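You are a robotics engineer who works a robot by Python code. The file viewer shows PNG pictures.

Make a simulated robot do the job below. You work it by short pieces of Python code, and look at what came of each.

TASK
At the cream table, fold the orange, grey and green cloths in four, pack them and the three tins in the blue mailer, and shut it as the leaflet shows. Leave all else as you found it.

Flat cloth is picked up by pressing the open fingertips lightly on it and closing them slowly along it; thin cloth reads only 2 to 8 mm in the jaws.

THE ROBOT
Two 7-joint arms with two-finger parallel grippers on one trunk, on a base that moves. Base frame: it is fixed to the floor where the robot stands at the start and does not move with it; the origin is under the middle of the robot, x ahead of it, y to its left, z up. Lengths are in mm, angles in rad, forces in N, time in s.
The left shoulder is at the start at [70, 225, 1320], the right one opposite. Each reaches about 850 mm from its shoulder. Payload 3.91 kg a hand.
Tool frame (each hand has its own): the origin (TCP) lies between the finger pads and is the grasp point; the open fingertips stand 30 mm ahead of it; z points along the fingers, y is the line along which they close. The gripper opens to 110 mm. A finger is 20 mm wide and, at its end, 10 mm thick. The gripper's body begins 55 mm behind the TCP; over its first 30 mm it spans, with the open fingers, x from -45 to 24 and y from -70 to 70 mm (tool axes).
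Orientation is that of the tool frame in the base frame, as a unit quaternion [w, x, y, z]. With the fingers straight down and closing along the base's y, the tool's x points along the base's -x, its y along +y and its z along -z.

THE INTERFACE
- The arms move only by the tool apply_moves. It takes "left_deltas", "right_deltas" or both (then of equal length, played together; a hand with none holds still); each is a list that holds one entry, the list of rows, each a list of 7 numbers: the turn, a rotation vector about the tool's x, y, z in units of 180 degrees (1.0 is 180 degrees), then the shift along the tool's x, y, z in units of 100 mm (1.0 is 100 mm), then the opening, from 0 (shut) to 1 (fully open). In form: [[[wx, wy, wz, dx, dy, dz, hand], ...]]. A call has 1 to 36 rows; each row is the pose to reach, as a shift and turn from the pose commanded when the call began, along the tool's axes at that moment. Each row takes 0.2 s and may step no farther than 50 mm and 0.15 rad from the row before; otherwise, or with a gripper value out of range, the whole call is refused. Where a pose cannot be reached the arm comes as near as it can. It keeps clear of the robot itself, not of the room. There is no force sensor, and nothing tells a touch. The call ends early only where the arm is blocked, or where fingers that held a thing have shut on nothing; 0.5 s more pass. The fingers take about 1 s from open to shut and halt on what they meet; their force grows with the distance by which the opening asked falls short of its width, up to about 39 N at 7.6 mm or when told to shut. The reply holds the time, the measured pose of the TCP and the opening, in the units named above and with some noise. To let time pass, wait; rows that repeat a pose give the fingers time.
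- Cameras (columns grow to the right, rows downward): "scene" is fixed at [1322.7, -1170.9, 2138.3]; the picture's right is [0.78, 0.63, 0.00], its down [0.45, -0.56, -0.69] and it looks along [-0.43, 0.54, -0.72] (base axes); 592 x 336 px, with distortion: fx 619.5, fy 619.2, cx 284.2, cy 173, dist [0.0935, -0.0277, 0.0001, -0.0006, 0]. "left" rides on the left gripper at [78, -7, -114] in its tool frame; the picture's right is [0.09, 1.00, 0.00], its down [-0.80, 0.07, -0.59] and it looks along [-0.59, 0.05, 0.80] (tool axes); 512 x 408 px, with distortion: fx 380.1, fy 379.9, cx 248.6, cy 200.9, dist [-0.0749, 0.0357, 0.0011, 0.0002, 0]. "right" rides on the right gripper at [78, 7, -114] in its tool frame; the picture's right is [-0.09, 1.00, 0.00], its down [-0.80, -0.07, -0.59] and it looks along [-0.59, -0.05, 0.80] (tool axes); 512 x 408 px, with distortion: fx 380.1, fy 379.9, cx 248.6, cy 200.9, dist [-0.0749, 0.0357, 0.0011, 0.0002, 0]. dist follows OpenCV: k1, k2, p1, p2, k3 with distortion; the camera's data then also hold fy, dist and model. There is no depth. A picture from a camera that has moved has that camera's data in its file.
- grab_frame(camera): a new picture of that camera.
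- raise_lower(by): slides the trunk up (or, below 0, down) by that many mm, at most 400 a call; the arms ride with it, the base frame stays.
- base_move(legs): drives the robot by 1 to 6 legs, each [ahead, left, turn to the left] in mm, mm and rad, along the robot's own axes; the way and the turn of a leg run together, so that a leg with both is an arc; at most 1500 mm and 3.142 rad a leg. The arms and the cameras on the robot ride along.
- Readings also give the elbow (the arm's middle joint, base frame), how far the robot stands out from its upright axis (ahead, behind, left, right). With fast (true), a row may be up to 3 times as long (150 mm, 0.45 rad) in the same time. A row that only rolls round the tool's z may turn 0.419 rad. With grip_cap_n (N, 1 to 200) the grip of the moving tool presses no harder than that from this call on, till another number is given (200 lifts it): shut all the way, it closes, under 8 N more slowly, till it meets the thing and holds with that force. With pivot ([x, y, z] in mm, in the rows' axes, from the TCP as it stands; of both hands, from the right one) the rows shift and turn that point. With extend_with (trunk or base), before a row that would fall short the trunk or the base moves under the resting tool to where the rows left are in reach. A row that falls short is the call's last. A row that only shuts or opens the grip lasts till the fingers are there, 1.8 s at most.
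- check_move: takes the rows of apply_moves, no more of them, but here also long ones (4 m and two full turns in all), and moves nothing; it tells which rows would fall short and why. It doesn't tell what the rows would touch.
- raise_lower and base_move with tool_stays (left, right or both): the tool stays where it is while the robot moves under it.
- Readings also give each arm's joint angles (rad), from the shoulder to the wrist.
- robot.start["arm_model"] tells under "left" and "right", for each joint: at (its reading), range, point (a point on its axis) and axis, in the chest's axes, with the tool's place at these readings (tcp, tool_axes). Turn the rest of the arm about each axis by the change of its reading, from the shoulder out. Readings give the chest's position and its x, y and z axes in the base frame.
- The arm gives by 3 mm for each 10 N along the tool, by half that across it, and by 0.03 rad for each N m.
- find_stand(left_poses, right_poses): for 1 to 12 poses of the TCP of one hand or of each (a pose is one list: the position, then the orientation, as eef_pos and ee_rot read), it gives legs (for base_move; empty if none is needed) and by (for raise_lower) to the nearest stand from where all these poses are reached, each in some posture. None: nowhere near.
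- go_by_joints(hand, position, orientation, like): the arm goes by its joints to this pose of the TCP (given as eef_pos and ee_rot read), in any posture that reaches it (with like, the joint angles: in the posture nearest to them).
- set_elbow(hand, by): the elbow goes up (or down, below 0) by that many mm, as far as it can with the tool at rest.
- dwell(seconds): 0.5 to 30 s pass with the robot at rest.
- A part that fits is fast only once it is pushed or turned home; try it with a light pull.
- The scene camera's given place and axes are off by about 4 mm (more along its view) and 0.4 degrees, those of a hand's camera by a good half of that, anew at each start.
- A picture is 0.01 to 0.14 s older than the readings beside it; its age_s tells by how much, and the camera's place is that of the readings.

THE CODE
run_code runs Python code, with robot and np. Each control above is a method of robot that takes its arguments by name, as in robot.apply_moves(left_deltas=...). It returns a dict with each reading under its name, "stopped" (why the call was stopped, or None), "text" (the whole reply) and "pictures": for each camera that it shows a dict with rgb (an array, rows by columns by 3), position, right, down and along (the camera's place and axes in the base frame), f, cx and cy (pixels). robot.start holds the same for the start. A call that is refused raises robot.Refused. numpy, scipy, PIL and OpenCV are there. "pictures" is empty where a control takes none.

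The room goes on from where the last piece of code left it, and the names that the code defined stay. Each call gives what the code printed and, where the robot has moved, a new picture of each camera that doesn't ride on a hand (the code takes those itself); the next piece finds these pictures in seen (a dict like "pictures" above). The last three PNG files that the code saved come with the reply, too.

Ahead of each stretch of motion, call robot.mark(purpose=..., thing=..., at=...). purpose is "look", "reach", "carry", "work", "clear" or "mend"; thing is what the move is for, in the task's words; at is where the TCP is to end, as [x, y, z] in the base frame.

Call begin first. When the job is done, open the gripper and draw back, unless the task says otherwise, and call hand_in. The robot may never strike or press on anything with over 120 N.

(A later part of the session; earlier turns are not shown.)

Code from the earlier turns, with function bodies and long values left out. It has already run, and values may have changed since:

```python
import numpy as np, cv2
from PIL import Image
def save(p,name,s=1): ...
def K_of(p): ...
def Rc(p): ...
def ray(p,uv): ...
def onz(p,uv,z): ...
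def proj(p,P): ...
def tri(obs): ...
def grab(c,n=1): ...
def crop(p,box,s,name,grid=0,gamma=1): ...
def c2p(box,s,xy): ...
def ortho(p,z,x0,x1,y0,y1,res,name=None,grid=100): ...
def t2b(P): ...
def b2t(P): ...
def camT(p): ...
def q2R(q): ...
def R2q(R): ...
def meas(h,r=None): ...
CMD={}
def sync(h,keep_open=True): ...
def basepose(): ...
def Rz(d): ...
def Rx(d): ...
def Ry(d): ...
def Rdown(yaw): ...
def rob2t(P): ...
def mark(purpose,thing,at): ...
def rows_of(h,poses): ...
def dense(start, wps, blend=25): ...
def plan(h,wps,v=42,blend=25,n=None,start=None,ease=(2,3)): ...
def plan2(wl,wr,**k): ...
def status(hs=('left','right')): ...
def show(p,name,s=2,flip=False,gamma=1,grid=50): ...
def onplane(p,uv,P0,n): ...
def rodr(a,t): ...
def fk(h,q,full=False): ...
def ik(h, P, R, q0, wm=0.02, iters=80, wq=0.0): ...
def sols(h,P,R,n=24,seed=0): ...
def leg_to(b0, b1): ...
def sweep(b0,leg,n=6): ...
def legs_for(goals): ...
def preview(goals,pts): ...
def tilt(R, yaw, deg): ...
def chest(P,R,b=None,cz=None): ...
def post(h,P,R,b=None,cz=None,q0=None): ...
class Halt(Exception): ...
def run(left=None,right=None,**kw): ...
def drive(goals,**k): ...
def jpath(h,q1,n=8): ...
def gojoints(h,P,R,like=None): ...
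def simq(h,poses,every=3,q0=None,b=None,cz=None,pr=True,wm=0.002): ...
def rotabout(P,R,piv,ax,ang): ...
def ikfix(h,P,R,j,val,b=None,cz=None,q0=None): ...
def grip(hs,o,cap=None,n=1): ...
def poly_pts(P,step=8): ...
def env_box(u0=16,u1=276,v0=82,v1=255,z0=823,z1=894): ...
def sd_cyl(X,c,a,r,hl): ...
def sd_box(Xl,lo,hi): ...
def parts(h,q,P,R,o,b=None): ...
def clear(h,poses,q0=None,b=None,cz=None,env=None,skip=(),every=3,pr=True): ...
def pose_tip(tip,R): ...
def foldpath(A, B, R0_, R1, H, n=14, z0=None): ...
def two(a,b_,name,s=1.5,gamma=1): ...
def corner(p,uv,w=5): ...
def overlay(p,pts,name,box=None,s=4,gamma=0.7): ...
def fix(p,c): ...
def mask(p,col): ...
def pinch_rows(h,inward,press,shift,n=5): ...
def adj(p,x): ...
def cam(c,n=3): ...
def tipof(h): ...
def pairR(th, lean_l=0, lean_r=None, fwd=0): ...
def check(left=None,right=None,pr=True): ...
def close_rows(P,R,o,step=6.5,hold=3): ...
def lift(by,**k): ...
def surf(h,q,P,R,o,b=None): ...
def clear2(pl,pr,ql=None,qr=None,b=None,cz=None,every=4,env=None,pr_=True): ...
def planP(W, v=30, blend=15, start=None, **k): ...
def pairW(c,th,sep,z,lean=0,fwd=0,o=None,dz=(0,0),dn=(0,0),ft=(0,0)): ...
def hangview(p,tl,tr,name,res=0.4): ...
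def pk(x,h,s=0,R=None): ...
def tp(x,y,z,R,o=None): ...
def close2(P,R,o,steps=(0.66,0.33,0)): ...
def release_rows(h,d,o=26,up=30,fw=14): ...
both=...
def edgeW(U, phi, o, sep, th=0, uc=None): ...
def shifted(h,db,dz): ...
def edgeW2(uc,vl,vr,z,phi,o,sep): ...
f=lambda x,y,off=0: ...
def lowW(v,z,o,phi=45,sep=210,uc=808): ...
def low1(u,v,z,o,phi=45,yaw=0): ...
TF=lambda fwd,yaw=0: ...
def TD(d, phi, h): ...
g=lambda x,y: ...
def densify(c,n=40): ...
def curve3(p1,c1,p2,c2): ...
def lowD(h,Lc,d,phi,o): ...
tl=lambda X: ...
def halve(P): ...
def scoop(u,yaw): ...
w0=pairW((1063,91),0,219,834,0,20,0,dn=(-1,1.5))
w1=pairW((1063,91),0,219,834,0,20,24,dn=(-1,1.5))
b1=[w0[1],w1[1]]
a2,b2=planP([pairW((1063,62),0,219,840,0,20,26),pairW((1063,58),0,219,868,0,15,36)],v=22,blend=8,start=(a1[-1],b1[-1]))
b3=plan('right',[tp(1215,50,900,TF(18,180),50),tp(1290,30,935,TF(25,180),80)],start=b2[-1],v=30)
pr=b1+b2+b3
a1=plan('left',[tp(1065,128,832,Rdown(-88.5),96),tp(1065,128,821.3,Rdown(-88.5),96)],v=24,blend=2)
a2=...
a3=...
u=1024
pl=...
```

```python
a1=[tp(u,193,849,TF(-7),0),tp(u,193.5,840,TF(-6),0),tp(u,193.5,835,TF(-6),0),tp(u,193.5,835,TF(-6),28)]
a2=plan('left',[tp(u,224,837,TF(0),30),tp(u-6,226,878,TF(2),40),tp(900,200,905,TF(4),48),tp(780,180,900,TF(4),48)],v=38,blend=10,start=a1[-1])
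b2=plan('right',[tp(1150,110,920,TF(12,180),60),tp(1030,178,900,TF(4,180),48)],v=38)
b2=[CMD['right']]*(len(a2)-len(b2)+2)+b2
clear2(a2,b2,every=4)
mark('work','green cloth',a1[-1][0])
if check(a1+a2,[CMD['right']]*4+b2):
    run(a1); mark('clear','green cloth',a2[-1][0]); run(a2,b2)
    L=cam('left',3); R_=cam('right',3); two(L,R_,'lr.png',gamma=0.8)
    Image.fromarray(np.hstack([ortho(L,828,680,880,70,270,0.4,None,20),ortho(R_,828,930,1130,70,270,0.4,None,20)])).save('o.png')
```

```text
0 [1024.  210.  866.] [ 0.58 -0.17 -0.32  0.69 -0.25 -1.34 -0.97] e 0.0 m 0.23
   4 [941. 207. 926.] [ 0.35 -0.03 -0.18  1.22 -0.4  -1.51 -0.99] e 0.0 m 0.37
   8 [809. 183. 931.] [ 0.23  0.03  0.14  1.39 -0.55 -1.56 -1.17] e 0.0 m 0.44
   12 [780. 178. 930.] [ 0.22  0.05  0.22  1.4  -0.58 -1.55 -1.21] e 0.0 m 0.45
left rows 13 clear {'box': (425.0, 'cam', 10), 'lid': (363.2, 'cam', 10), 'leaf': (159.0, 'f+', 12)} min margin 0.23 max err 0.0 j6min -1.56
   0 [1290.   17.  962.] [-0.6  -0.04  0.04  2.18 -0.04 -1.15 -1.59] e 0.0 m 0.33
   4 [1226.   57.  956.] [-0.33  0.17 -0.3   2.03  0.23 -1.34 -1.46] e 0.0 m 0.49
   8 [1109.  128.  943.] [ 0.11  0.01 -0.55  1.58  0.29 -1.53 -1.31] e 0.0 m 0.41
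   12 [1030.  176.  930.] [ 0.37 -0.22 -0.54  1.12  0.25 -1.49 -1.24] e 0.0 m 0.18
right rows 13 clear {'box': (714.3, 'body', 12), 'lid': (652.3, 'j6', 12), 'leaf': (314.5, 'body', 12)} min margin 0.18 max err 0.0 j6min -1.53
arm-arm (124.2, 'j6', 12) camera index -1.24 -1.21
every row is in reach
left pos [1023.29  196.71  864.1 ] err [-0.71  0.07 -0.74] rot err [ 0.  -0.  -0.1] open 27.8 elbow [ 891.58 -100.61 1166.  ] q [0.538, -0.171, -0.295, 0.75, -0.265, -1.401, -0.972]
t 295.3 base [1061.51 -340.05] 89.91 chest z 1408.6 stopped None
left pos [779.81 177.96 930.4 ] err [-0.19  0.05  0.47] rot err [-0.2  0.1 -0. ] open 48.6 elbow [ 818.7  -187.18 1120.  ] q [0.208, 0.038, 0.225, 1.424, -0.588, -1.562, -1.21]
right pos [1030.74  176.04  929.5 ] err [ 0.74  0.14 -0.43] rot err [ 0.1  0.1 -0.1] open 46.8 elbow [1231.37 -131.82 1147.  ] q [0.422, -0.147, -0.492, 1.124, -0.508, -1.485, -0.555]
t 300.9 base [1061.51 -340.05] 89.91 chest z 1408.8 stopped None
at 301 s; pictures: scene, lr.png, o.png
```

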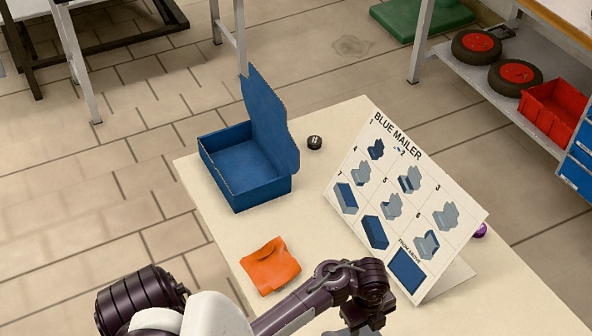

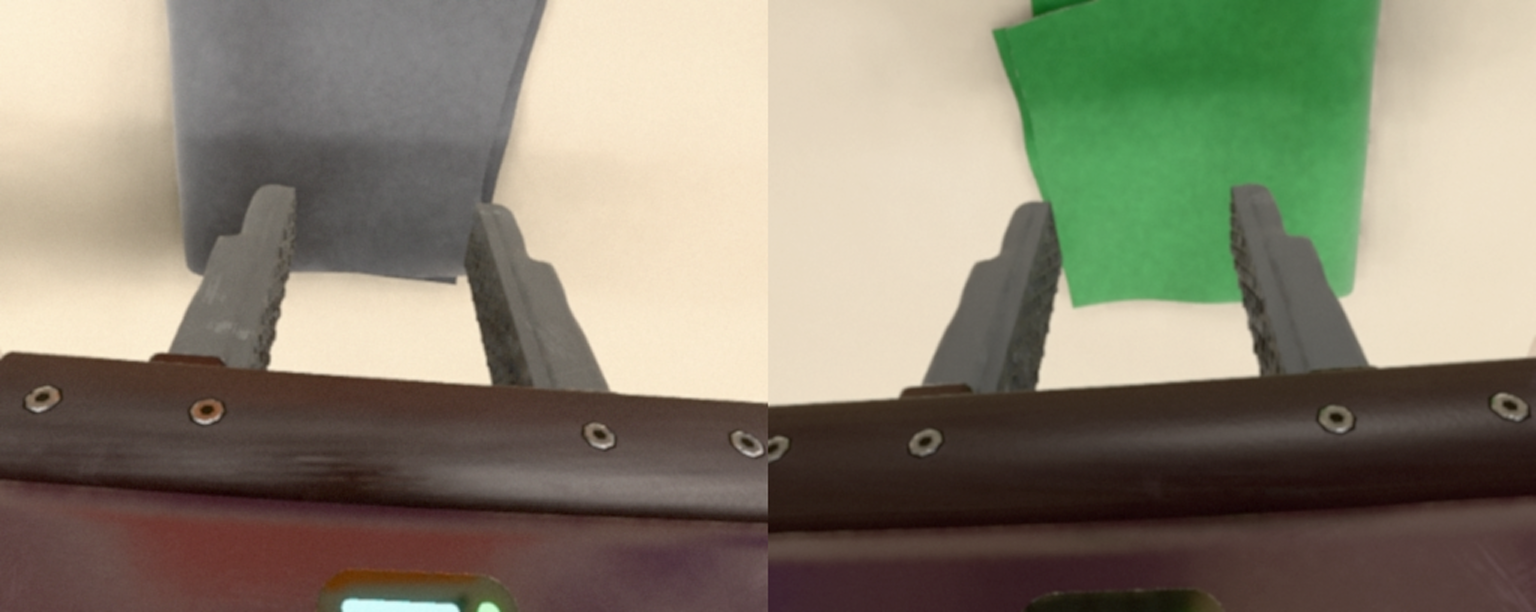

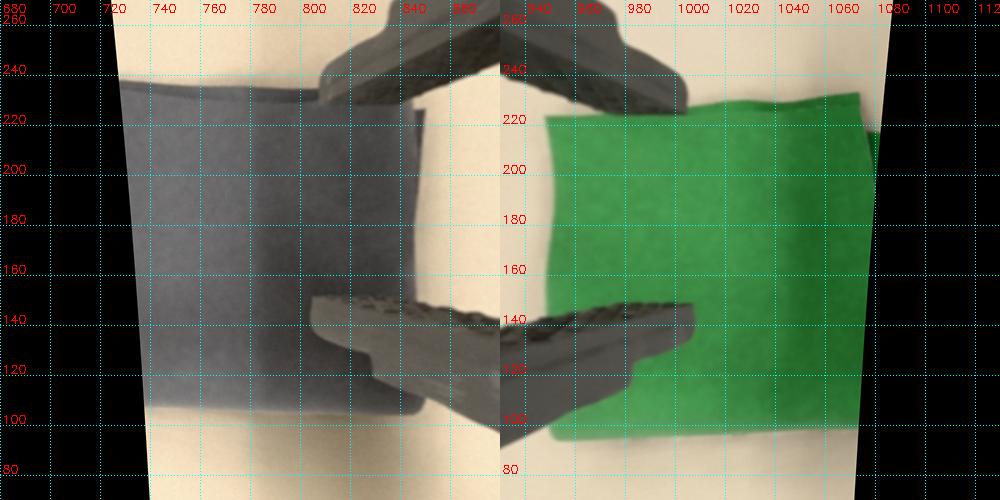

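```python
a1,b1=plan2([tp(780,182,838,Rdown(-1),47),tp(780,182,823,Rdown(-1),47)],[tp(1020,174,838,Rdown(182.5),47),tp(1020,174,823,Rdown(182.5),47)],v=24,blend=2)
a2,b2=planP([(tp(780,51,823,Rdown(0),47),tp(1020,51,823,Rdown(180),47))],v=24,start=(a1[-1],b1[-1]))
a3,b3=planP([(tp(780,50,858,Rdown(0),56),tp(1020,50,858,Rdown(180),56)),(tp(780,5,880,TF(24),84),tp(1020,5,880,TF(24,180),84)),(low1(780,-42,812,92),low1(1020,-42,812,92,45,180))],v=38,blend=14,start=(a2[-1],b2[-1]))
clear2(a1+a2+a3,b1+b2+b3,every=5)
mark('reach','grey and green cloths',a3[-1][0])
if check(a1+a2+a3,b1+b2+b3):
    run(a1+a2,b1+b2); run(a3,b3)
    L=cam('left',3); R_=cam('right',3); two(L,R_,'lr.png',gamma=0.8)
    Image.fromarray(np.hstack([ortho(L,828,680,880,-60,140,0.4,None,20),ortho(R_,828,930,1130,-60,140,0.4,None,20)])).save('o.png')
```

```text
0 [780. 178. 922.] [ 0.23  0.06  0.2   1.36 -0.57 -1.53 -1.21] e 0.0 m 0.46
   5 [780. 182. 853.] [ 0.31  0.14  0.08  1.06 -0.5  -1.36 -1.21] e 0.0 m 0.54
   10 [780.  89. 853.] [-0.02  0.09  0.18  1.44 -0.6  -1.42 -1.16] e 0.0 m 0.49
   15 [780.  47. 888.] [-0.17 -0.01  0.29  1.7  -0.68 -1.5  -1.17] e 0.0 m 0.39
   20 [780. -18. 888.] [-0.77  0.3   0.04  1.99 -0.12 -0.63 -1.22] e 0.0 m 0.39
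   23 [780. -31. 866.] [-0.82  0.28 -0.02  1.88  0.03 -0.28 -1.3 ] e 0.0 m 0.33
left rows 24 clear {'box': (407.6, 'cam', 5), 'lid': (361.1, 'cam', 4), 'leaf': (136.1, 'f+', 5)} min margin 0.33 max err 0.0 j6min -1.53
   0 [1029.  176.  922.] [ 0.45 -0.16 -0.49  1.05 -0.5  -1.45 -0.57] e 0.0 m 0.24
   5 [1020.  174.  853.] [ 0.58 -0.22 -0.56  0.64 -0.42 -1.22 -0.64] e 0.0 m 0.18
   10 [1020.   87.  853.] [ 0.28 -0.09 -0.63  1.11 -0.49 -1.37 -0.47] e 0.0 m 0.31
   15 [1020.   47.  888.] [ 0.13 -0.04 -0.65  1.39 -0.51 -1.5  -0.41] e 0.0 m 0.36
   20 [1020.  -18.  888.] [ 0.66  0.3  -1.88  1.68  0.12 -1.37  0.18] e 0.0 m 0.64
   23 [1020.  -31.  866.] [ 0.82  0.1  -2.29  1.55  0.34 -1.44  0.37] e 0.0 m 0.28
right rows 24 clear {'box': (695.1, 'j6', 5), 'lid': (640.0, 'j6', 5), 'leaf': (279.3, 'body', 5)} min margin 0.18 max err 0.0 j6min -1.5
arm-arm (120.7, 'j6', 23) camera index -1.21 -1.41
every row is in reach
left pos [780.36  51.1  854.5 ] err [0.36 0.1  1.5 ] rot err [0.4 0.2 0. ] open 46.8 elbow [ 813.86 -295.75 1110.  ] q [-0.157, 0.054, 0.208, 1.595, -0.571, -1.417, -1.199]
right pos [1019.9    53.04  854.7 ] err [-0.1   2.04  1.7 ] rot err [ 0.6 -0.1  0. ] open 47.1 elbow [1261.35 -198.38 1118.  ] q [0.188, -0.033, -0.693, 1.264, -0.52, -1.4, -0.37]
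t 304.0 base [1061.51 -340.05] 89.91 chest z 1408.9 stopped None
left pos [780.11 -31.38 866.  ] err [ 0.11 -0.7   0.26] rot err [-0.   0.2 -0. ] open 90.7 elbow [ 789.26 -472.44 1192.  ] q [-0.824, 0.143, 0.08, 1.885, -0.073, -0.274, -1.408]
right pos [1021.23  -30.26  865.5 ] err [ 1.23  0.42 -0.24] rot err [ 0.3  0.  -0.1] open 91.0 elbow [1299.33  -56.24 1197.  ] q [0.834, 0.099, -2.299, 1.564, 0.3, -1.456, 0.428]
t 306.6 base [1061.51 -340.05] 89.91 chest z 1408.3 stopped None
at 307 s; pictures: scene, lr.png, o.png
```

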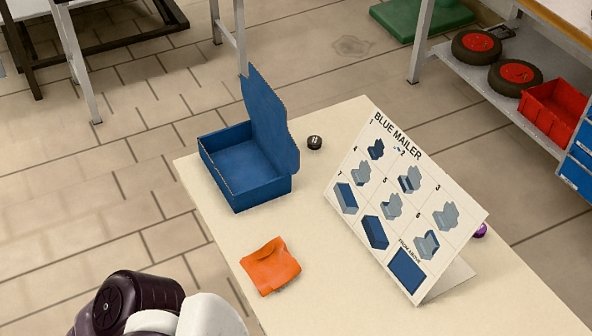

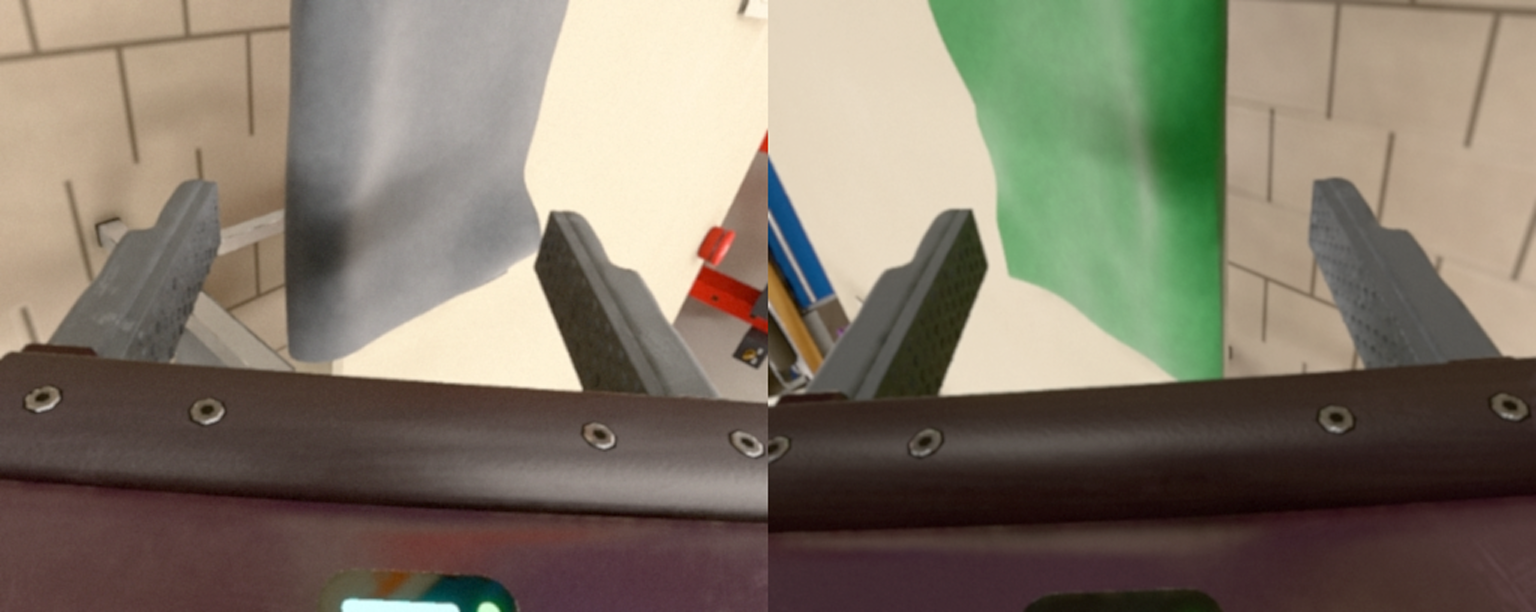

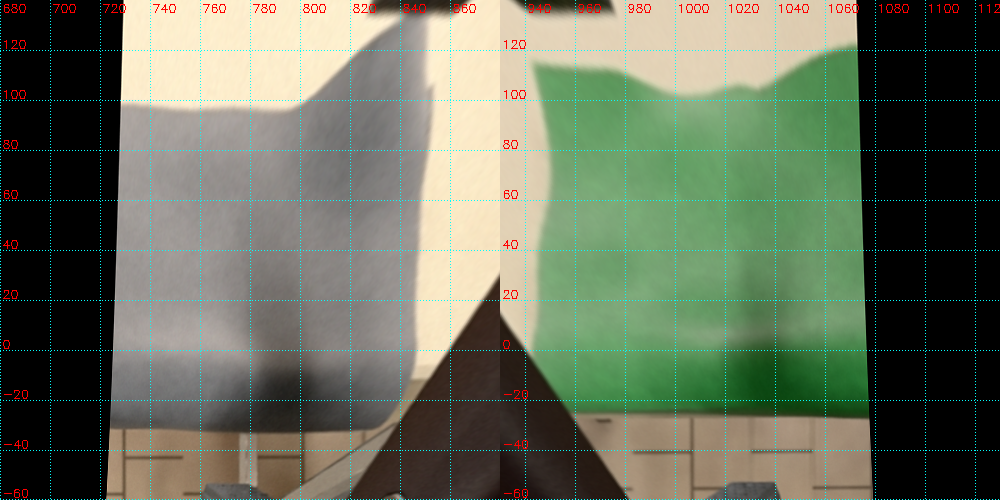

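```python
def scoop2(u,yaw): return [low1(u,-32,796,86,45,yaw),low1(u,-17,785,80,45,yaw),low1(u,-6,782,78,45,yaw),low1(u,-5,794,68,45,yaw),low1(u,-5,806,54,45,yaw),low1(u,-5,816,38,45,yaw),low1(u,-4,823,20,45,yaw),low1(u,-2,829,0,45,yaw)]
pl=scoop2(780,0); pr=scoop2(1020,180)
mark('reach','grey and green cloths',pl[-1][0])
if check(pl,pr):
    run(pl,pr)
    L=cam('left',3); R_=cam('right',3); two(L,R_,'lr.png',gamma=0.8)
cl=plan('left',[tp(785,22,890,TF(36),0),tp(830,40,975,TF(30),0),tp(1040,50,1005,TF(30),0)],v=36,blend=30)
cr=plan('right',[tp(1025,22,890,TF(36,180),0),tp(1070,40,975,TF(30,180),0),tp(1290,50,1005,TF(30,180),0)],v=36,blend=30)
ql,qr=clear2(cl,cr,every=4); check(cl,cr)
def laypath(h,u,ve,zf,start,o=0):
    y=0 if h=='left' else 180
    return plan(h,[tp(u,ve+60,zf+190,TF(30,y),o),tp(u,ve+74,zf+150,TF(30,y),o),tp(u,ve+74,zf+102,TF(28,y),o),tp(u,ve+52,zf+84,TF(24,y),o),tp(u,ve+22,zf+50,TF(18,y),o),tp(u,ve,zf+18,TF(14,y),o)],v=30,blend=15,start=start)
for bu in (200,):
    b=(bu,-330,90); du=bu-1061.5
    sl=[cl[-1][0]+[du,10,0],cl[-1][1],0]; sr=[cr[-1][0]+[du,10,0],cr[-1][1],0]
    clear('left',laypath('left',187,141,824,sl),q0=ql,b=b,every=4)
    clear('right',laypath('right',187,141,836,sr),q0=qr,b=b,every=4)
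```

```text
every row is in reach
left pos [780.1  -22.83 852.6 ] err [0.1  0.38 2.39] rot err [ 0.2 -0.  -0. ] open 3.9 elbow [ 790.62 -460.86 1183.  ] q [-0.771, 0.14, 0.073, 1.817, -0.077, -0.255, -1.412]
right pos [1020.56  -22.45  852.1 ] err [0.56 0.77 1.89] rot err [ 0.5  0.  -0.3] open 3.9 elbow [1296.    -61.03 1193.  ] q [0.808, 0.087, -2.293, 1.492, 0.298, -1.414, 0.428]
t 308.6 base [1061.51 -340.05] 89.91 chest z 1409.3 stopped None
   0 [781. -18. 863.] [-0.77  0.15  0.07  1.86 -0.08 -0.34 -1.39] e 0.0 m 0.38
   4 [819.  20. 980.] [-0.67  0.19  0.03  2.24 -0.18 -1.01 -1.25] e 0.0 m 0.28
   8 [ 947.   31. 1018.] [-0.01  0.67 -0.98  2.23  0.65 -1.36 -1.09] e 0.0 m 0.29
   12 [1040.   35. 1031.] [ 0.45  0.51 -1.42  2.08  0.68 -1.58 -0.8 ] e 0.0 m 0.43
left rows 13 clear {'box': (437.7, 'cam', 0), 'lid': (471.6, 'cam', 2), 'leaf': (330.5, 'f+', 2)} min margin 0.23 max err 0.0 j6min -1.58
   0 [1021.  -18.  863.] [ 0.8   0.14 -2.21  1.55  0.25 -1.39  0.38] e 0.0 m 0.36
   4 [1062.   21.  983.] [ 0.47  0.51 -1.4   1.99 -0.12 -1.47 -0.03] e 0.0 m 0.52
   8 [1195.   31. 1018.] [-0.13  0.75 -0.65  2.27 -0.28 -1.31 -0.35] e 0.0 m 0.25
   12 [1290.   35. 1031.] [-0.48  0.45  0.06  2.31 -0.8  -1.15 -0.47] e 0.0 m 0.2
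right rows 13 clear {'box': (708.4, 'body', 0), 'lid': (702.1, 'body', 1), 'leaf': (430.7, 'f-', 1)} min margin 0.2 max err 0.0 j6min -1.48
arm-arm (123.0, 'j6', 0) camera index -1.26 -1.47
every row is in reach
   0 [ 179.   56. 1032.] [ 0.42  0.49 -1.36  2.06  0.67 -1.57 -0.85] e 0.0 m 0.44
   4 [ 186.  161. 1038.] [ 0.31  0.22 -0.94  1.79  0.52 -1.48 -1.14] e 0.0 m 0.53
   8 [187. 197. 952.] [ 0.24  0.05 -0.76  1.46  0.38 -1.24 -1.18] e 0.0 m 0.45
   12 [187. 138. 878.] [ 0.13 -0.01 -0.67  1.36  0.28 -1.26 -1.17] e 0.0 m 0.39
   13 [187. 134. 871.] [ 0.13 -0.01 -0.67  1.34  0.27 -1.25 -1.17] e 0.0 m 0.39
left rows 14 clear {'box': (20.3, 'body', 13), 'lid': (28.9, 'f+', 7), 'leaf': (191.4, 'f+', 8)} min margin 0.39 max err 0.0 j6min -1.57
   0 [ 418.   51. 1032.] [-0.45  0.45  0.02  2.3  -0.78 -1.19 -0.47] e 0.0 m 0.21
   4 [ 322.  107. 1040.] [-0.06  0.41 -0.41  2.12 -0.59 -1.41 -0.42] e 0.0 m 0.39
   8 [ 220.  167. 1049.] [ 0.3   0.23 -0.7   1.82 -0.49 -1.49 -0.35] e 0.0 m 0.51
   12 [187. 199. 970.] [ 0.47  0.19 -0.91  1.46 -0.38 -1.28 -0.29] e 0.0 m 0.59
   16 [187. 138. 890.] [ 0.33  0.12 -0.82  1.33 -0.46 -1.27 -0.31] e 0.0 m 0.52
   17 [187. 134. 883.] [ 0.32  0.11 -0.81  1.32 -0.47 -1.26 -0.31] e 0.0 m 0.51
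right rows 18 clear {'box': (31.9, 'body', 17), 'lid': (27.7, 'f-', 11), 'leaf': (196.5, 'f-', 12)} min margin 0.21 max err 0.0 j6min -1.49
at 309 s; pictures: scene, lr.png
```

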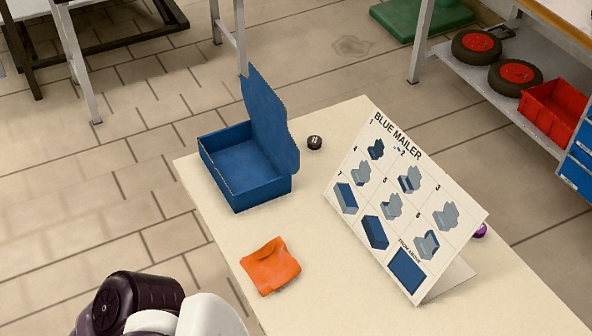

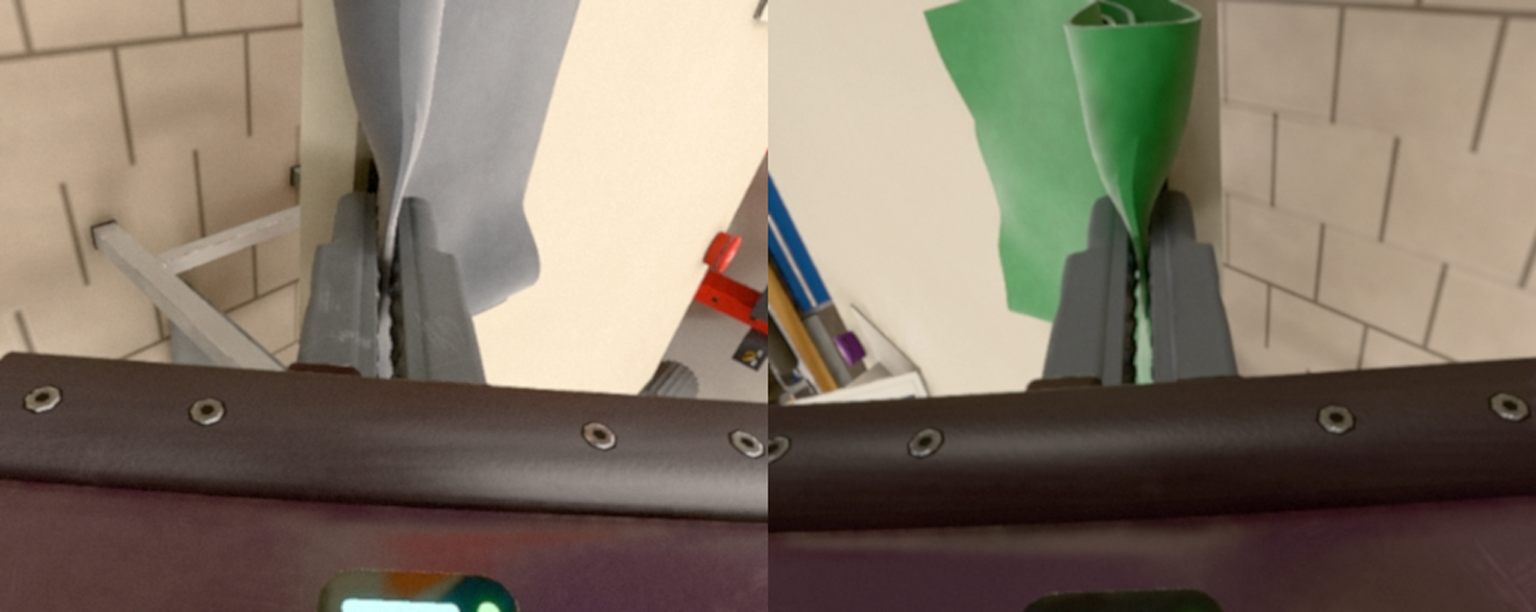

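```python
cl=plan('left',[tp(785,22,890,TF(36),0),tp(830,40,975,TF(30),0),tp(1045,42,1008,TF(30),0)],v=36,blend=30)
cr=plan('right',[tp(1025,22,890,TF(36,180),0),tp(1070,40,975,TF(30,180),0),tp(1285,48,1000,TF(30,180),0)],v=36,blend=30)
mark('carry','grey and green cloths',cl[-1][0])
if check(cl,cr):
    run(cl,cr)
    L=cam('left',1); R_=cam('right',1); two(L,R_,'lr.png',gamma=0.8)
print(legs_for([(200,-332,90)]))
```

```text
every row is in reach
left pos [1045.03   27.18 1033.3 ] err [ 0.03  0.18 -0.68] rot err [-0.1  0.2 -0.2] open 3.6 elbow [ 703.92 -136.88 1172.  ] q [0.501, 0.515, -1.485, 2.11, 0.658, -1.604, -0.735]
right pos [1287.53   32.77 1025.8 ] err [ 2.53 -0.23 -0.18] rot err [ 0.1 -0.3 -0.2] open 3.6 elbow [1440.47 -374.45 1174.  ] q [-0.497, 0.546, 0.002, 2.323, -0.707, -1.141, -0.433]
t 312.6 base [1061.51 -340.05] 89.91 chest z 1408.8 stopped None
[[7.36784822973719, 861.5129547305854, 0.0015858537626216584]]
at 313 s; pictures: scene, lr.png
```

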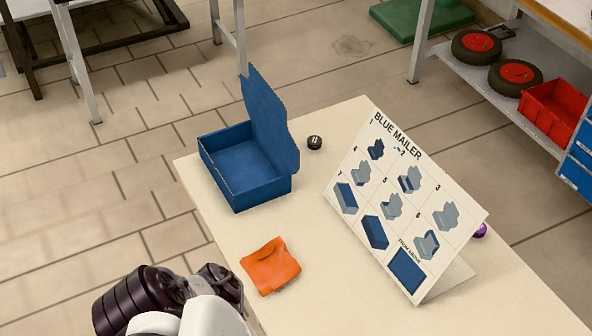

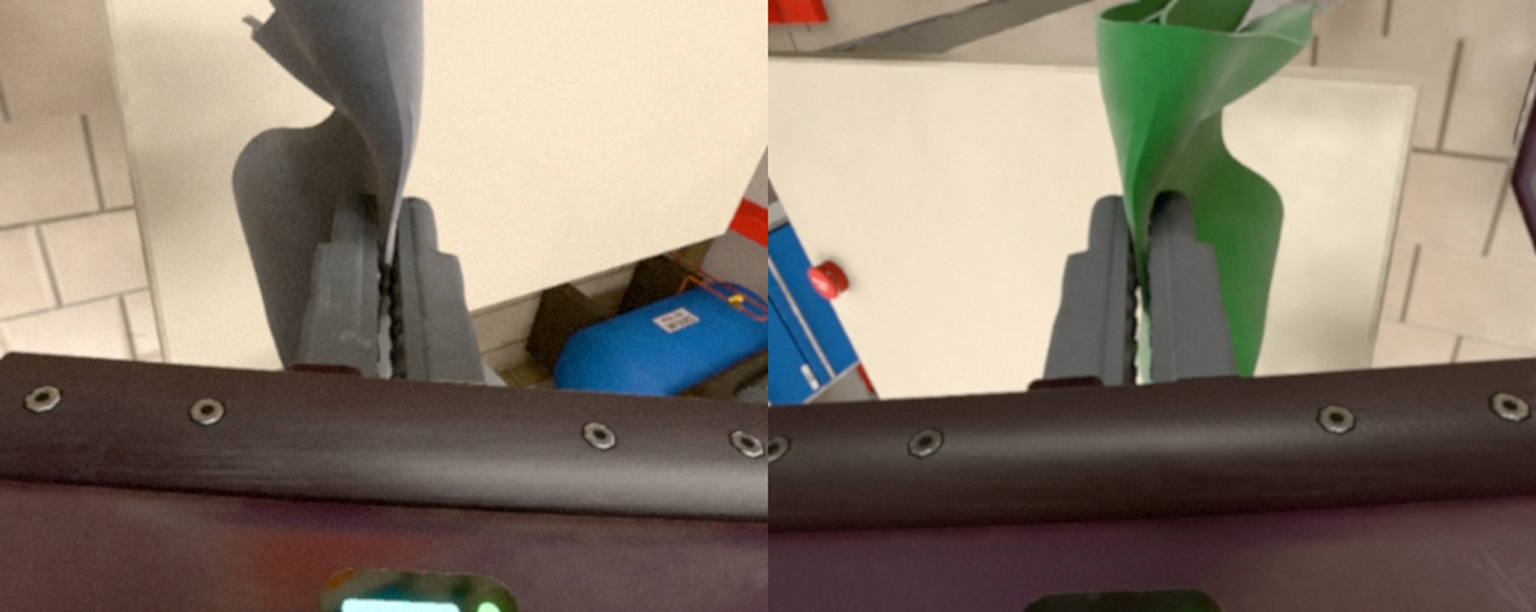

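```python
RED_obs=[(R_,g(828,279))]; print('red',onz(R_,g(828,279),835))
mark('carry','grey and green cloths',CMD['left'][0]+[-861,8,0])
drive([(200,-332,90)])
L=cam('left',1); R_=cam('right',1); two(L,R_,'lr.png',gamma=0.8); S=cam('scene',4); show(S,'s.png',2)
```

```text
red [1017.35  617.39  835.  ]
left pos [ 175.7    37.02 1033.3 ] err [0. 0. 0.] rot err [0. 0. 0.] open 3.6 elbow [-164.78 -126.76 1172.  ] q [0.501, 0.515, -1.485, 2.11, 0.658, -1.604, -0.735]
right pos [ 418.18   42.16 1025.8 ] err [0. 0. 0.] rot err [0. 0. 0.] open 3.6 elbow [ 570.72 -364.68 1174.  ] q [-0.496, 0.546, 0.002, 2.323, -0.707, -1.141, -0.433]
t 318.6 base [ 190.87 -326.85] 89.91 chest z 1408.8 stopped None
at 319 s; pictures: scene, lr.png, s.png
```

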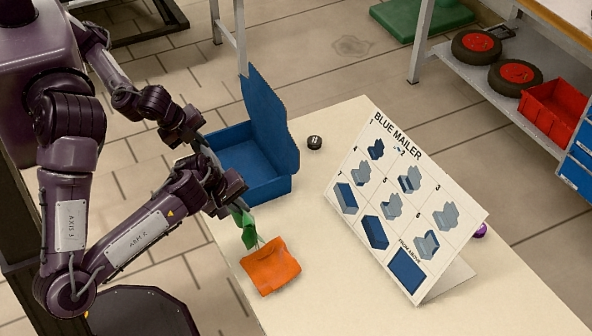

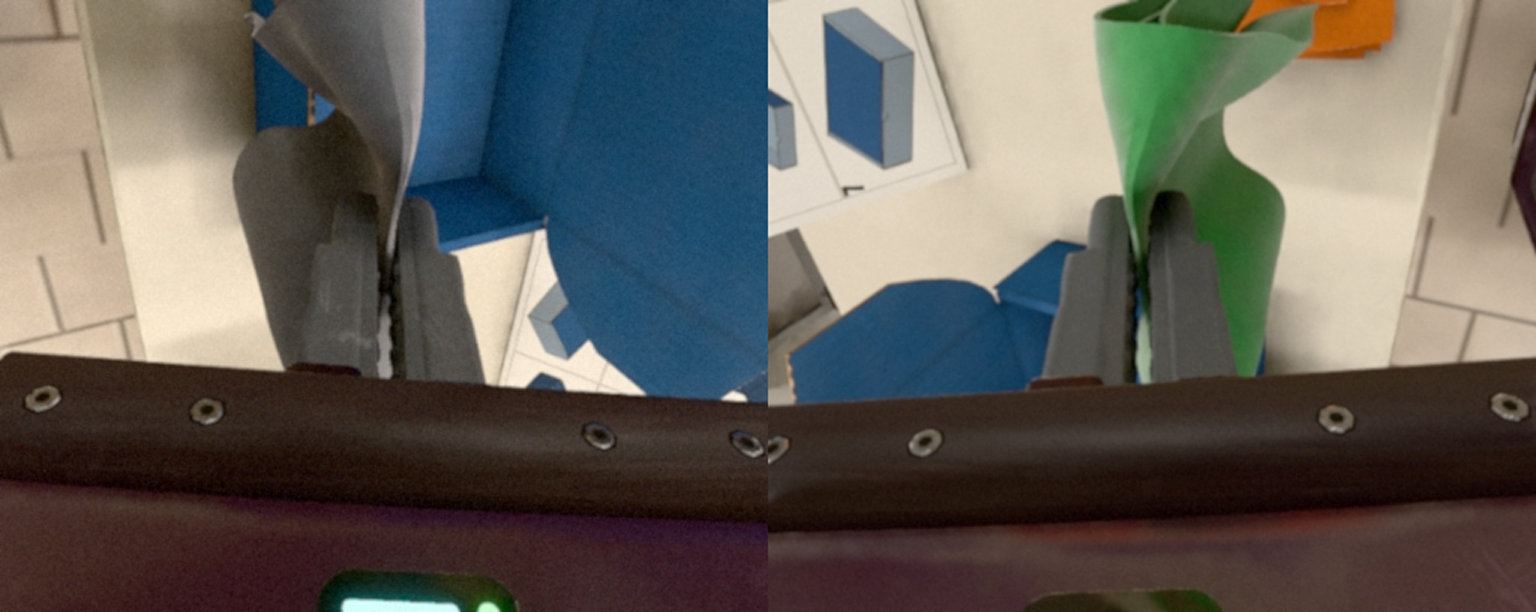

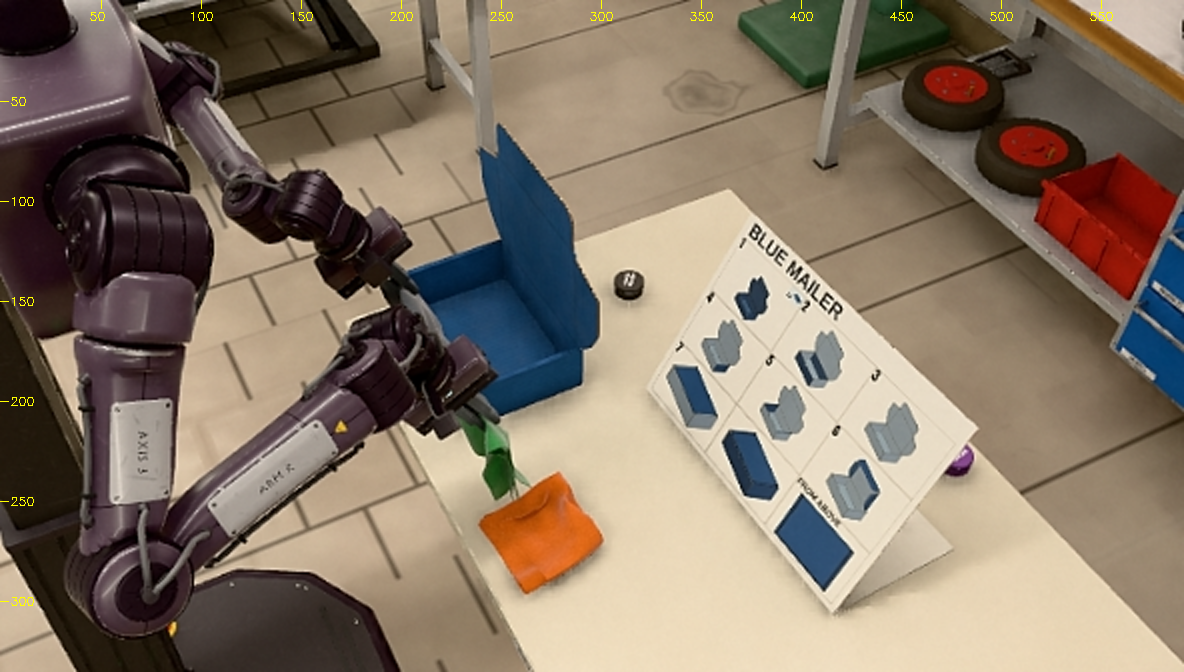

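```python
print('rear right top outer',tri([(L,f(546,227)),(R_,g(996,288))]))
print('floor corner',onz(L,f(480,177),823.5),'floor line',onz(L,f(509,5),823.5),onz(L,f(415,186),823.5))
print('inner top rear',onz(L,f(541,219),896),'front wall top',onz(L,f(312,105),896),'front foot',onz(L,f(254,80),821))
print('hinge line',onz(L,f(603,5),896),onz(L,f(560,170),896))
print('grey bottom corner',[np.round(onz(L,f(247,19),z)) for z in (900,910,920)],'far side',[np.round(onz(L,f(234,180),z)) for z in (900,910,920)])
crop(S,(170,110,310,260),6,'a.png',grid=20,gamma=0.8)
```

```text
rear right top outer (array([275.55, 253.8 , 896.98]), array([2.5, 2.5]))
floor corner [271.96 257.09 823.5 ] floor line [150.6  252.12 823.5 ] [270.11 196.95 823.5 ]
inner top rear [270.18 251.68 896.  ] front wall top [179.55  80.59 896.  ] front foot [188.85  80.5  821.  ]
hinge line [137.41 253.5  896.  ] [235.34 256.59 896.  ]
grey bottom corner [array([142.,  50., 900.]), array([140.,  47., 910.]), array([138.,  44., 920.])] far side [array([208.,  42., 900.]), array([203.,  39., 910.]), array([198.,  36., 920.])]
at 319 s; pictures: a.png
```

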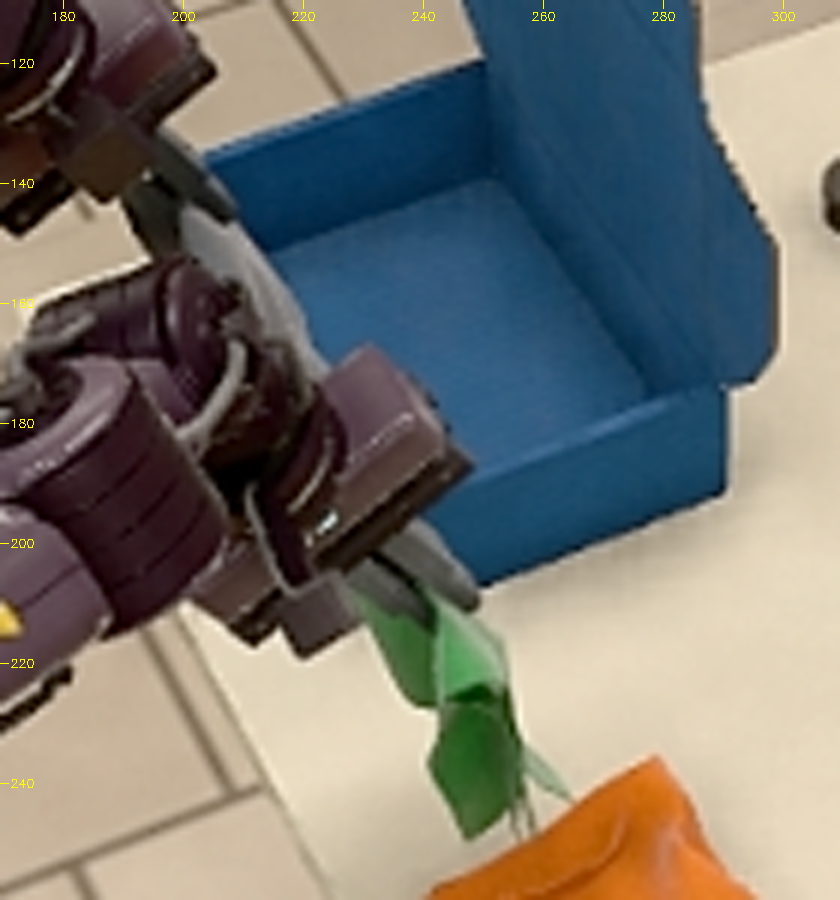

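```python
def laypath(h,u,ve,zf,start=None,o=0,vb=230,L=97):
    y=0 if h=='left' else 180; D=vb-ve
    return plan(h,[tp(u,vb-45,1012,TF(33,y),o),tp(u,vb,985,TF(35,y),o),tp(u,vb,zf+L-2,TF(33,y),o),tp(u,vb-0.23*D,zf+0.88*L,TF(27,y),o),tp(u,vb-0.53*D,zf+0.71*L,TF(20,y),o),tp(u,vb-0.81*D,zf+0.46*L,TF(13,y),o),tp(u,ve,zf+21,TF(8,y),o)],v=28,blend=12,start=start)
pl=laypath('left',189,133,825)
clear2(pl,[CMD['right']],every=3)
mark('carry','grey cloth',pl[-1][0])
if check(pl):
    run(pl)
    L=cam('left',3); show(L,'l.png',2,gamma=0.7); S=cam('scene',3); crop(S,(170,90,310,230),6,'a.png',grid=20,gamma=0.8)
```

```text
0 [ 177.   48. 1034.] [ 0.47  0.49 -1.44  2.08  0.65 -1.6  -0.77] e 0.0 m 0.41
   3 [ 184.  121. 1036.] [ 0.37  0.34 -1.15  1.9   0.58 -1.51 -0.98] e 0.0 m 0.5
   6 [ 189.  196. 1020.] [ 0.34  0.18 -0.94  1.65  0.47 -1.34 -1.08] e 0.0 m 0.58
   9 [189. 212. 948.] [ 0.3   0.09 -0.86  1.42  0.37 -1.15 -1.06] e 0.0 m 0.49
   12 [189. 157. 911.] [ 0.19  0.01 -0.71  1.41  0.23 -1.33 -1.08] e 0.0 m 0.41
   15 [189. 129. 876.] [ 0.16 -0.05 -0.63  1.32  0.16 -1.36 -1.1 ] e 0.0 m 0.35
left rows 16 clear {'box': (30.4, 'body', 15), 'lid': (13.6, 'f+', 7), 'leaf': (178.6, 'f+', 9)} min margin 0.35 max err 0.0 j6min -1.6
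   0 [ 418.   42. 1026.] [-0.51  0.55  0.01  2.32 -0.7  -1.13 -0.43] e 0.0 m 0.19
   3 [ 418.   42. 1026.] [-0.5   0.56  0.    2.32 -0.71 -1.13 -0.42] e 0.0 m 0.19
   6 [ 418.   42. 1026.] [-0.5   0.57  0.    2.32 -0.71 -1.13 -0.41] e 0.0 m 0.2
   9 [ 418.   42. 1026.] [-0.5   0.58 -0.    2.32 -0.71 -1.13 -0.4 ] e 0.0 m 0.2
   12 [ 418.   42. 1026.] [-0.5   0.58 -0.    2.32 -0.71 -1.12 -0.39] e 0.0 m 0.2
   15 [ 418.   42. 1026.] [-0.5   0.59 -0.01  2.32 -0.72 -1.12 -0.38] e 0.0 m 0.2
right rows 16 clear {'box': (169.3, 'f+', 0), 'lid': (203.9, 'f-', 15), 'leaf': (320.7, 'f-', 15)} min margin 0.19 max err 0.0 j6min -1.13
arm-arm (117.8, 'j6', 0) camera index -1.3 -1.05
every row is in reach
left pos [190.15 127.65 876.  ] err [ 1.15 -1.17  0.29] rot err [ 0.  -0.2 -0.1] open 3.6 elbow [  -6.63 -198.1  1116.  ] q [0.147, -0.054, -0.623, 1.332, 0.19, -1.363, -1.131]
t 322.7 base [ 190.74 -326.8 ] 89.91 chest z 1409.1 stopped None
at 323 s; pictures: scene, l.png, a.png
```

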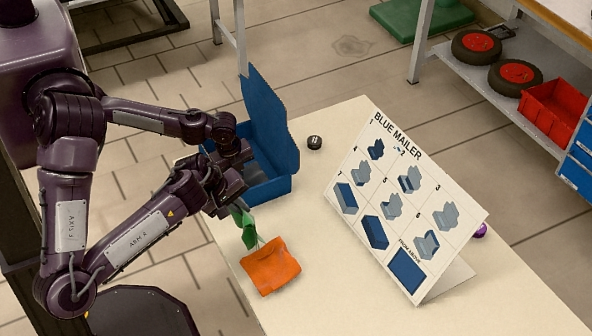

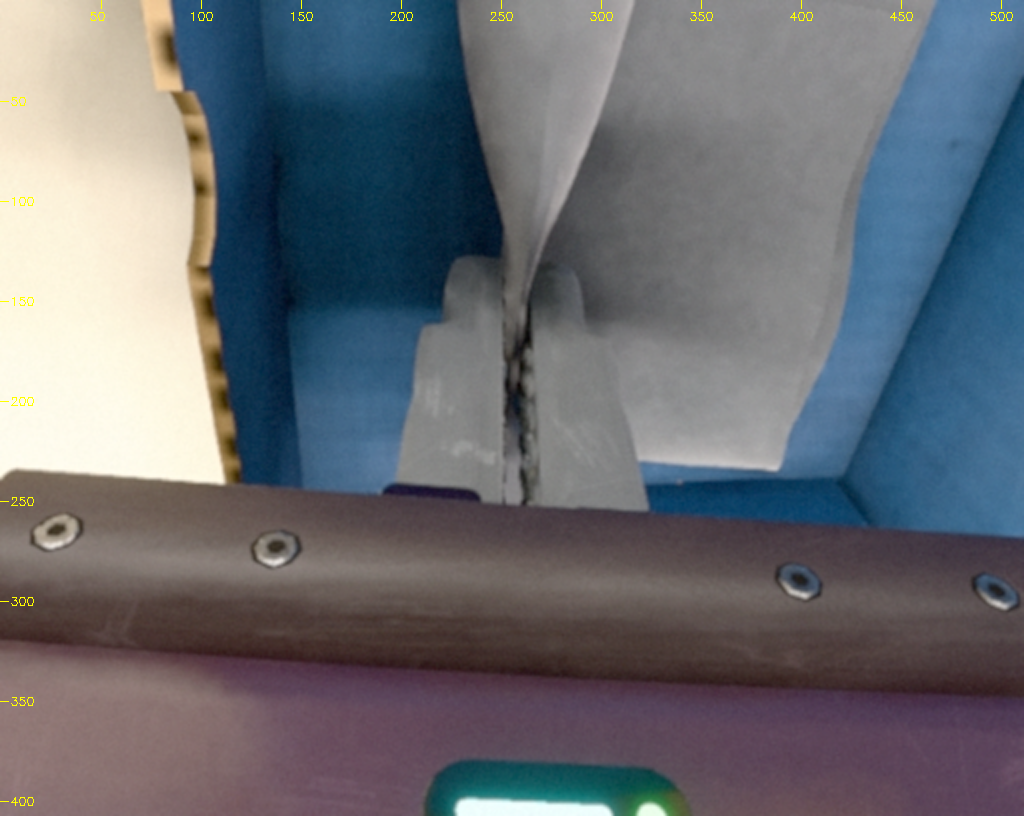

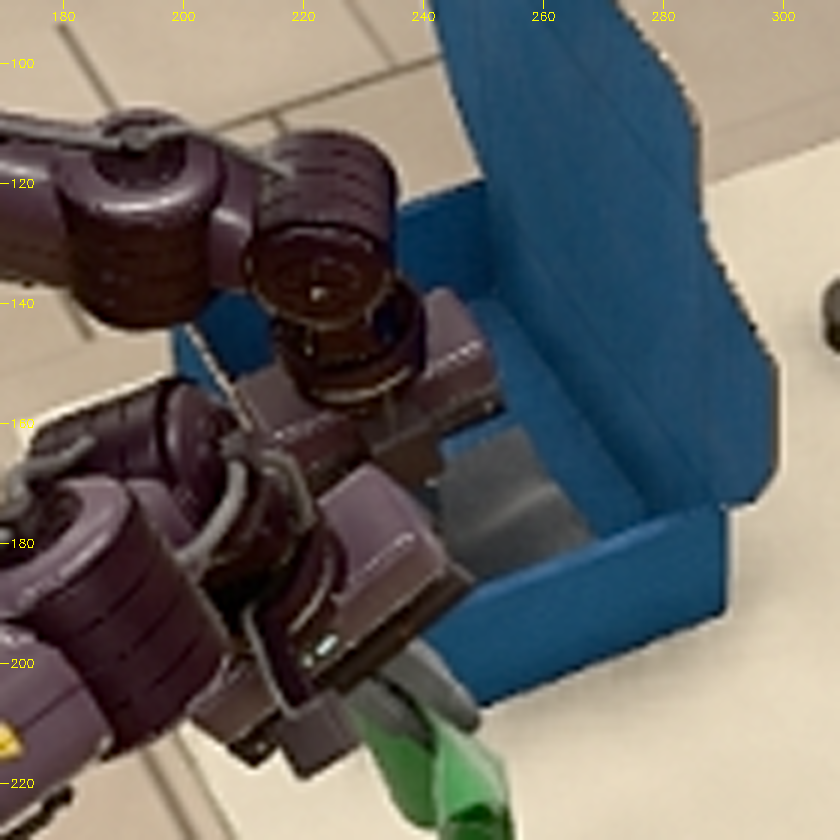

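```python
for nm,uv,z in (('far right corner',(389,234),840),('far edge mid',(426,125),831),('far edge left',(467,2),829),('floor corner',(422,238),825),('floor/right wall',(345,241),825),('floor/front wall',(143,150),825),('front top',(108,180),896)):
    print(nm,np.round(onz(L,uv,z),1))
print('scene pack corners',onz(S,(256.5,160),829),onz(S,(243,165),835))
```

```text
far right corner [248.1 215.9 840. ]
far edge mid [184.2 219.1 831. ]
far edge left [128.8 217.9 829. ]
floor corner [266.5 252.8 825. ]
floor/right wall [266.7 199.1 825. ]
floor/front wall [203.4  82.1 825. ]
front top [172.9  80.7 896. ]
scene pack corners [123.68 219.5  829.  ] [129.78 173.11 835.  ]
at 323 s; pictures: none, as the robot has not moved
```

```python
a1=[tp(189,135,845,TF(8),24)]
RW=tilt(TF(22),0,8)
a2=plan('left',[tp(189,131,880,TF(8),26),tp(180,125,945,TF(14),34),tp(20,100,985,RW,70)],v=38,blend=20,start=a1[-1])
b2=plan('right',[tp(300,110,1012,TF(31,180),0),tp(191,180,1018,TF(33,180),0)],v=32)
b2=[CMD['right']]*(len(a2)-len(b2)+3)+b2
clear2(a2,b2,every=4)
mark('clear','grey cloth',a2[-1][0])
if check(a1+a2,[CMD['right']]+b2):
    run(a1); run(a2,b2)
    L=cam('left',3); R_=cam('right',1); two(L,R_,'lr.png',gamma=0.7); ortho(L,832,60,300,60,280,0.35,'o.png',20)
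```

```text
0 [189. 129. 888.] [ 0.15 -0.05 -0.63  1.36  0.19 -1.4  -1.12] e 0.0 m 0.35
   4 [136. 110. 984.] [ 0.01  0.15 -0.62  1.85  0.23 -1.53 -1.15] e 0.0 m 0.48
   8 [  25.   90. 1010.] [-0.33 -0.09 -0.09  2.13  0.05 -1.43 -1.55] e 0.0 m 0.32
   12 [  16.   89. 1013.] [-0.34 -0.14 -0.04  2.15  0.02 -1.43 -1.6 ] e 0.0 m 0.26
left rows 13 clear {'box': (20.4, 'f-', 1), 'lid': (80.9, 'body', 0), 'leaf': (212.9, 'f+', 0)} min margin 0.26 max err 0.0 j6min -1.55
   0 [ 418.   42. 1026.] [-0.51  0.56  0.01  2.32 -0.7  -1.13 -0.43] e 0.0 m 0.2
   4 [ 360.   68. 1032.] [-0.28  0.56 -0.28  2.26 -0.55 -1.28 -0.43] e 0.0 m 0.25
   8 [ 258.  121. 1040.] [ 0.16  0.44 -0.71  2.04 -0.41 -1.44 -0.35] e 0.0 m 0.48
   12 [ 191.  164. 1043.] [ 0.39  0.29 -0.89  1.81 -0.35 -1.46 -0.3 ] e 0.0 m 0.55
right rows 13 clear {'box': (112.2, 'f+', 7), 'lid': (63.2, 'f-', 12), 'leaf': (250.2, 'f-', 12)} min margin 0.2 max err 0.0 j6min -1.46
arm-arm (90.2, 'j6', 12) camera index -1.23 -1.41
every row is in reach
left pos [189.38 130.82 874.  ] err [ 0.38 -0.01 -0.71] rot err [-0.  -0.  -0.1] open 23.7 elbow [  -5.21 -196.37 1117.  ] q [0.155, -0.059, -0.616, 1.316, 0.187, -1.356, -1.133]
t 323.5 base [ 190.78 -326.89] 89.91 chest z 1409.0 stopped None
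left pos [  15.86   88.96 1012.7 ] err [-0.27  0.2   0.16] rot err [-0.2  0.1 -0. ] open 70.7 elbow [   8.7  -339.26 1123.  ] q [-0.34, -0.147, -0.019, 2.152, -0.031, -1.431, -1.567]
right pos [ 190.08  163.6  1043.4 ] err [-0.92 -0.06  0.24] rot err [-0.2  0.1 -0.2] open 3.6 elbow [ 483.78 -135.14 1144.  ] q [0.398, 0.281, -0.883, 1.806, -0.387, -1.47, -0.272]
t 327.2 base [ 190.78 -326.89] 89.91 chest z 1409.1 stopped None
at 327 s; pictures: scene, lr.png, o.png
```

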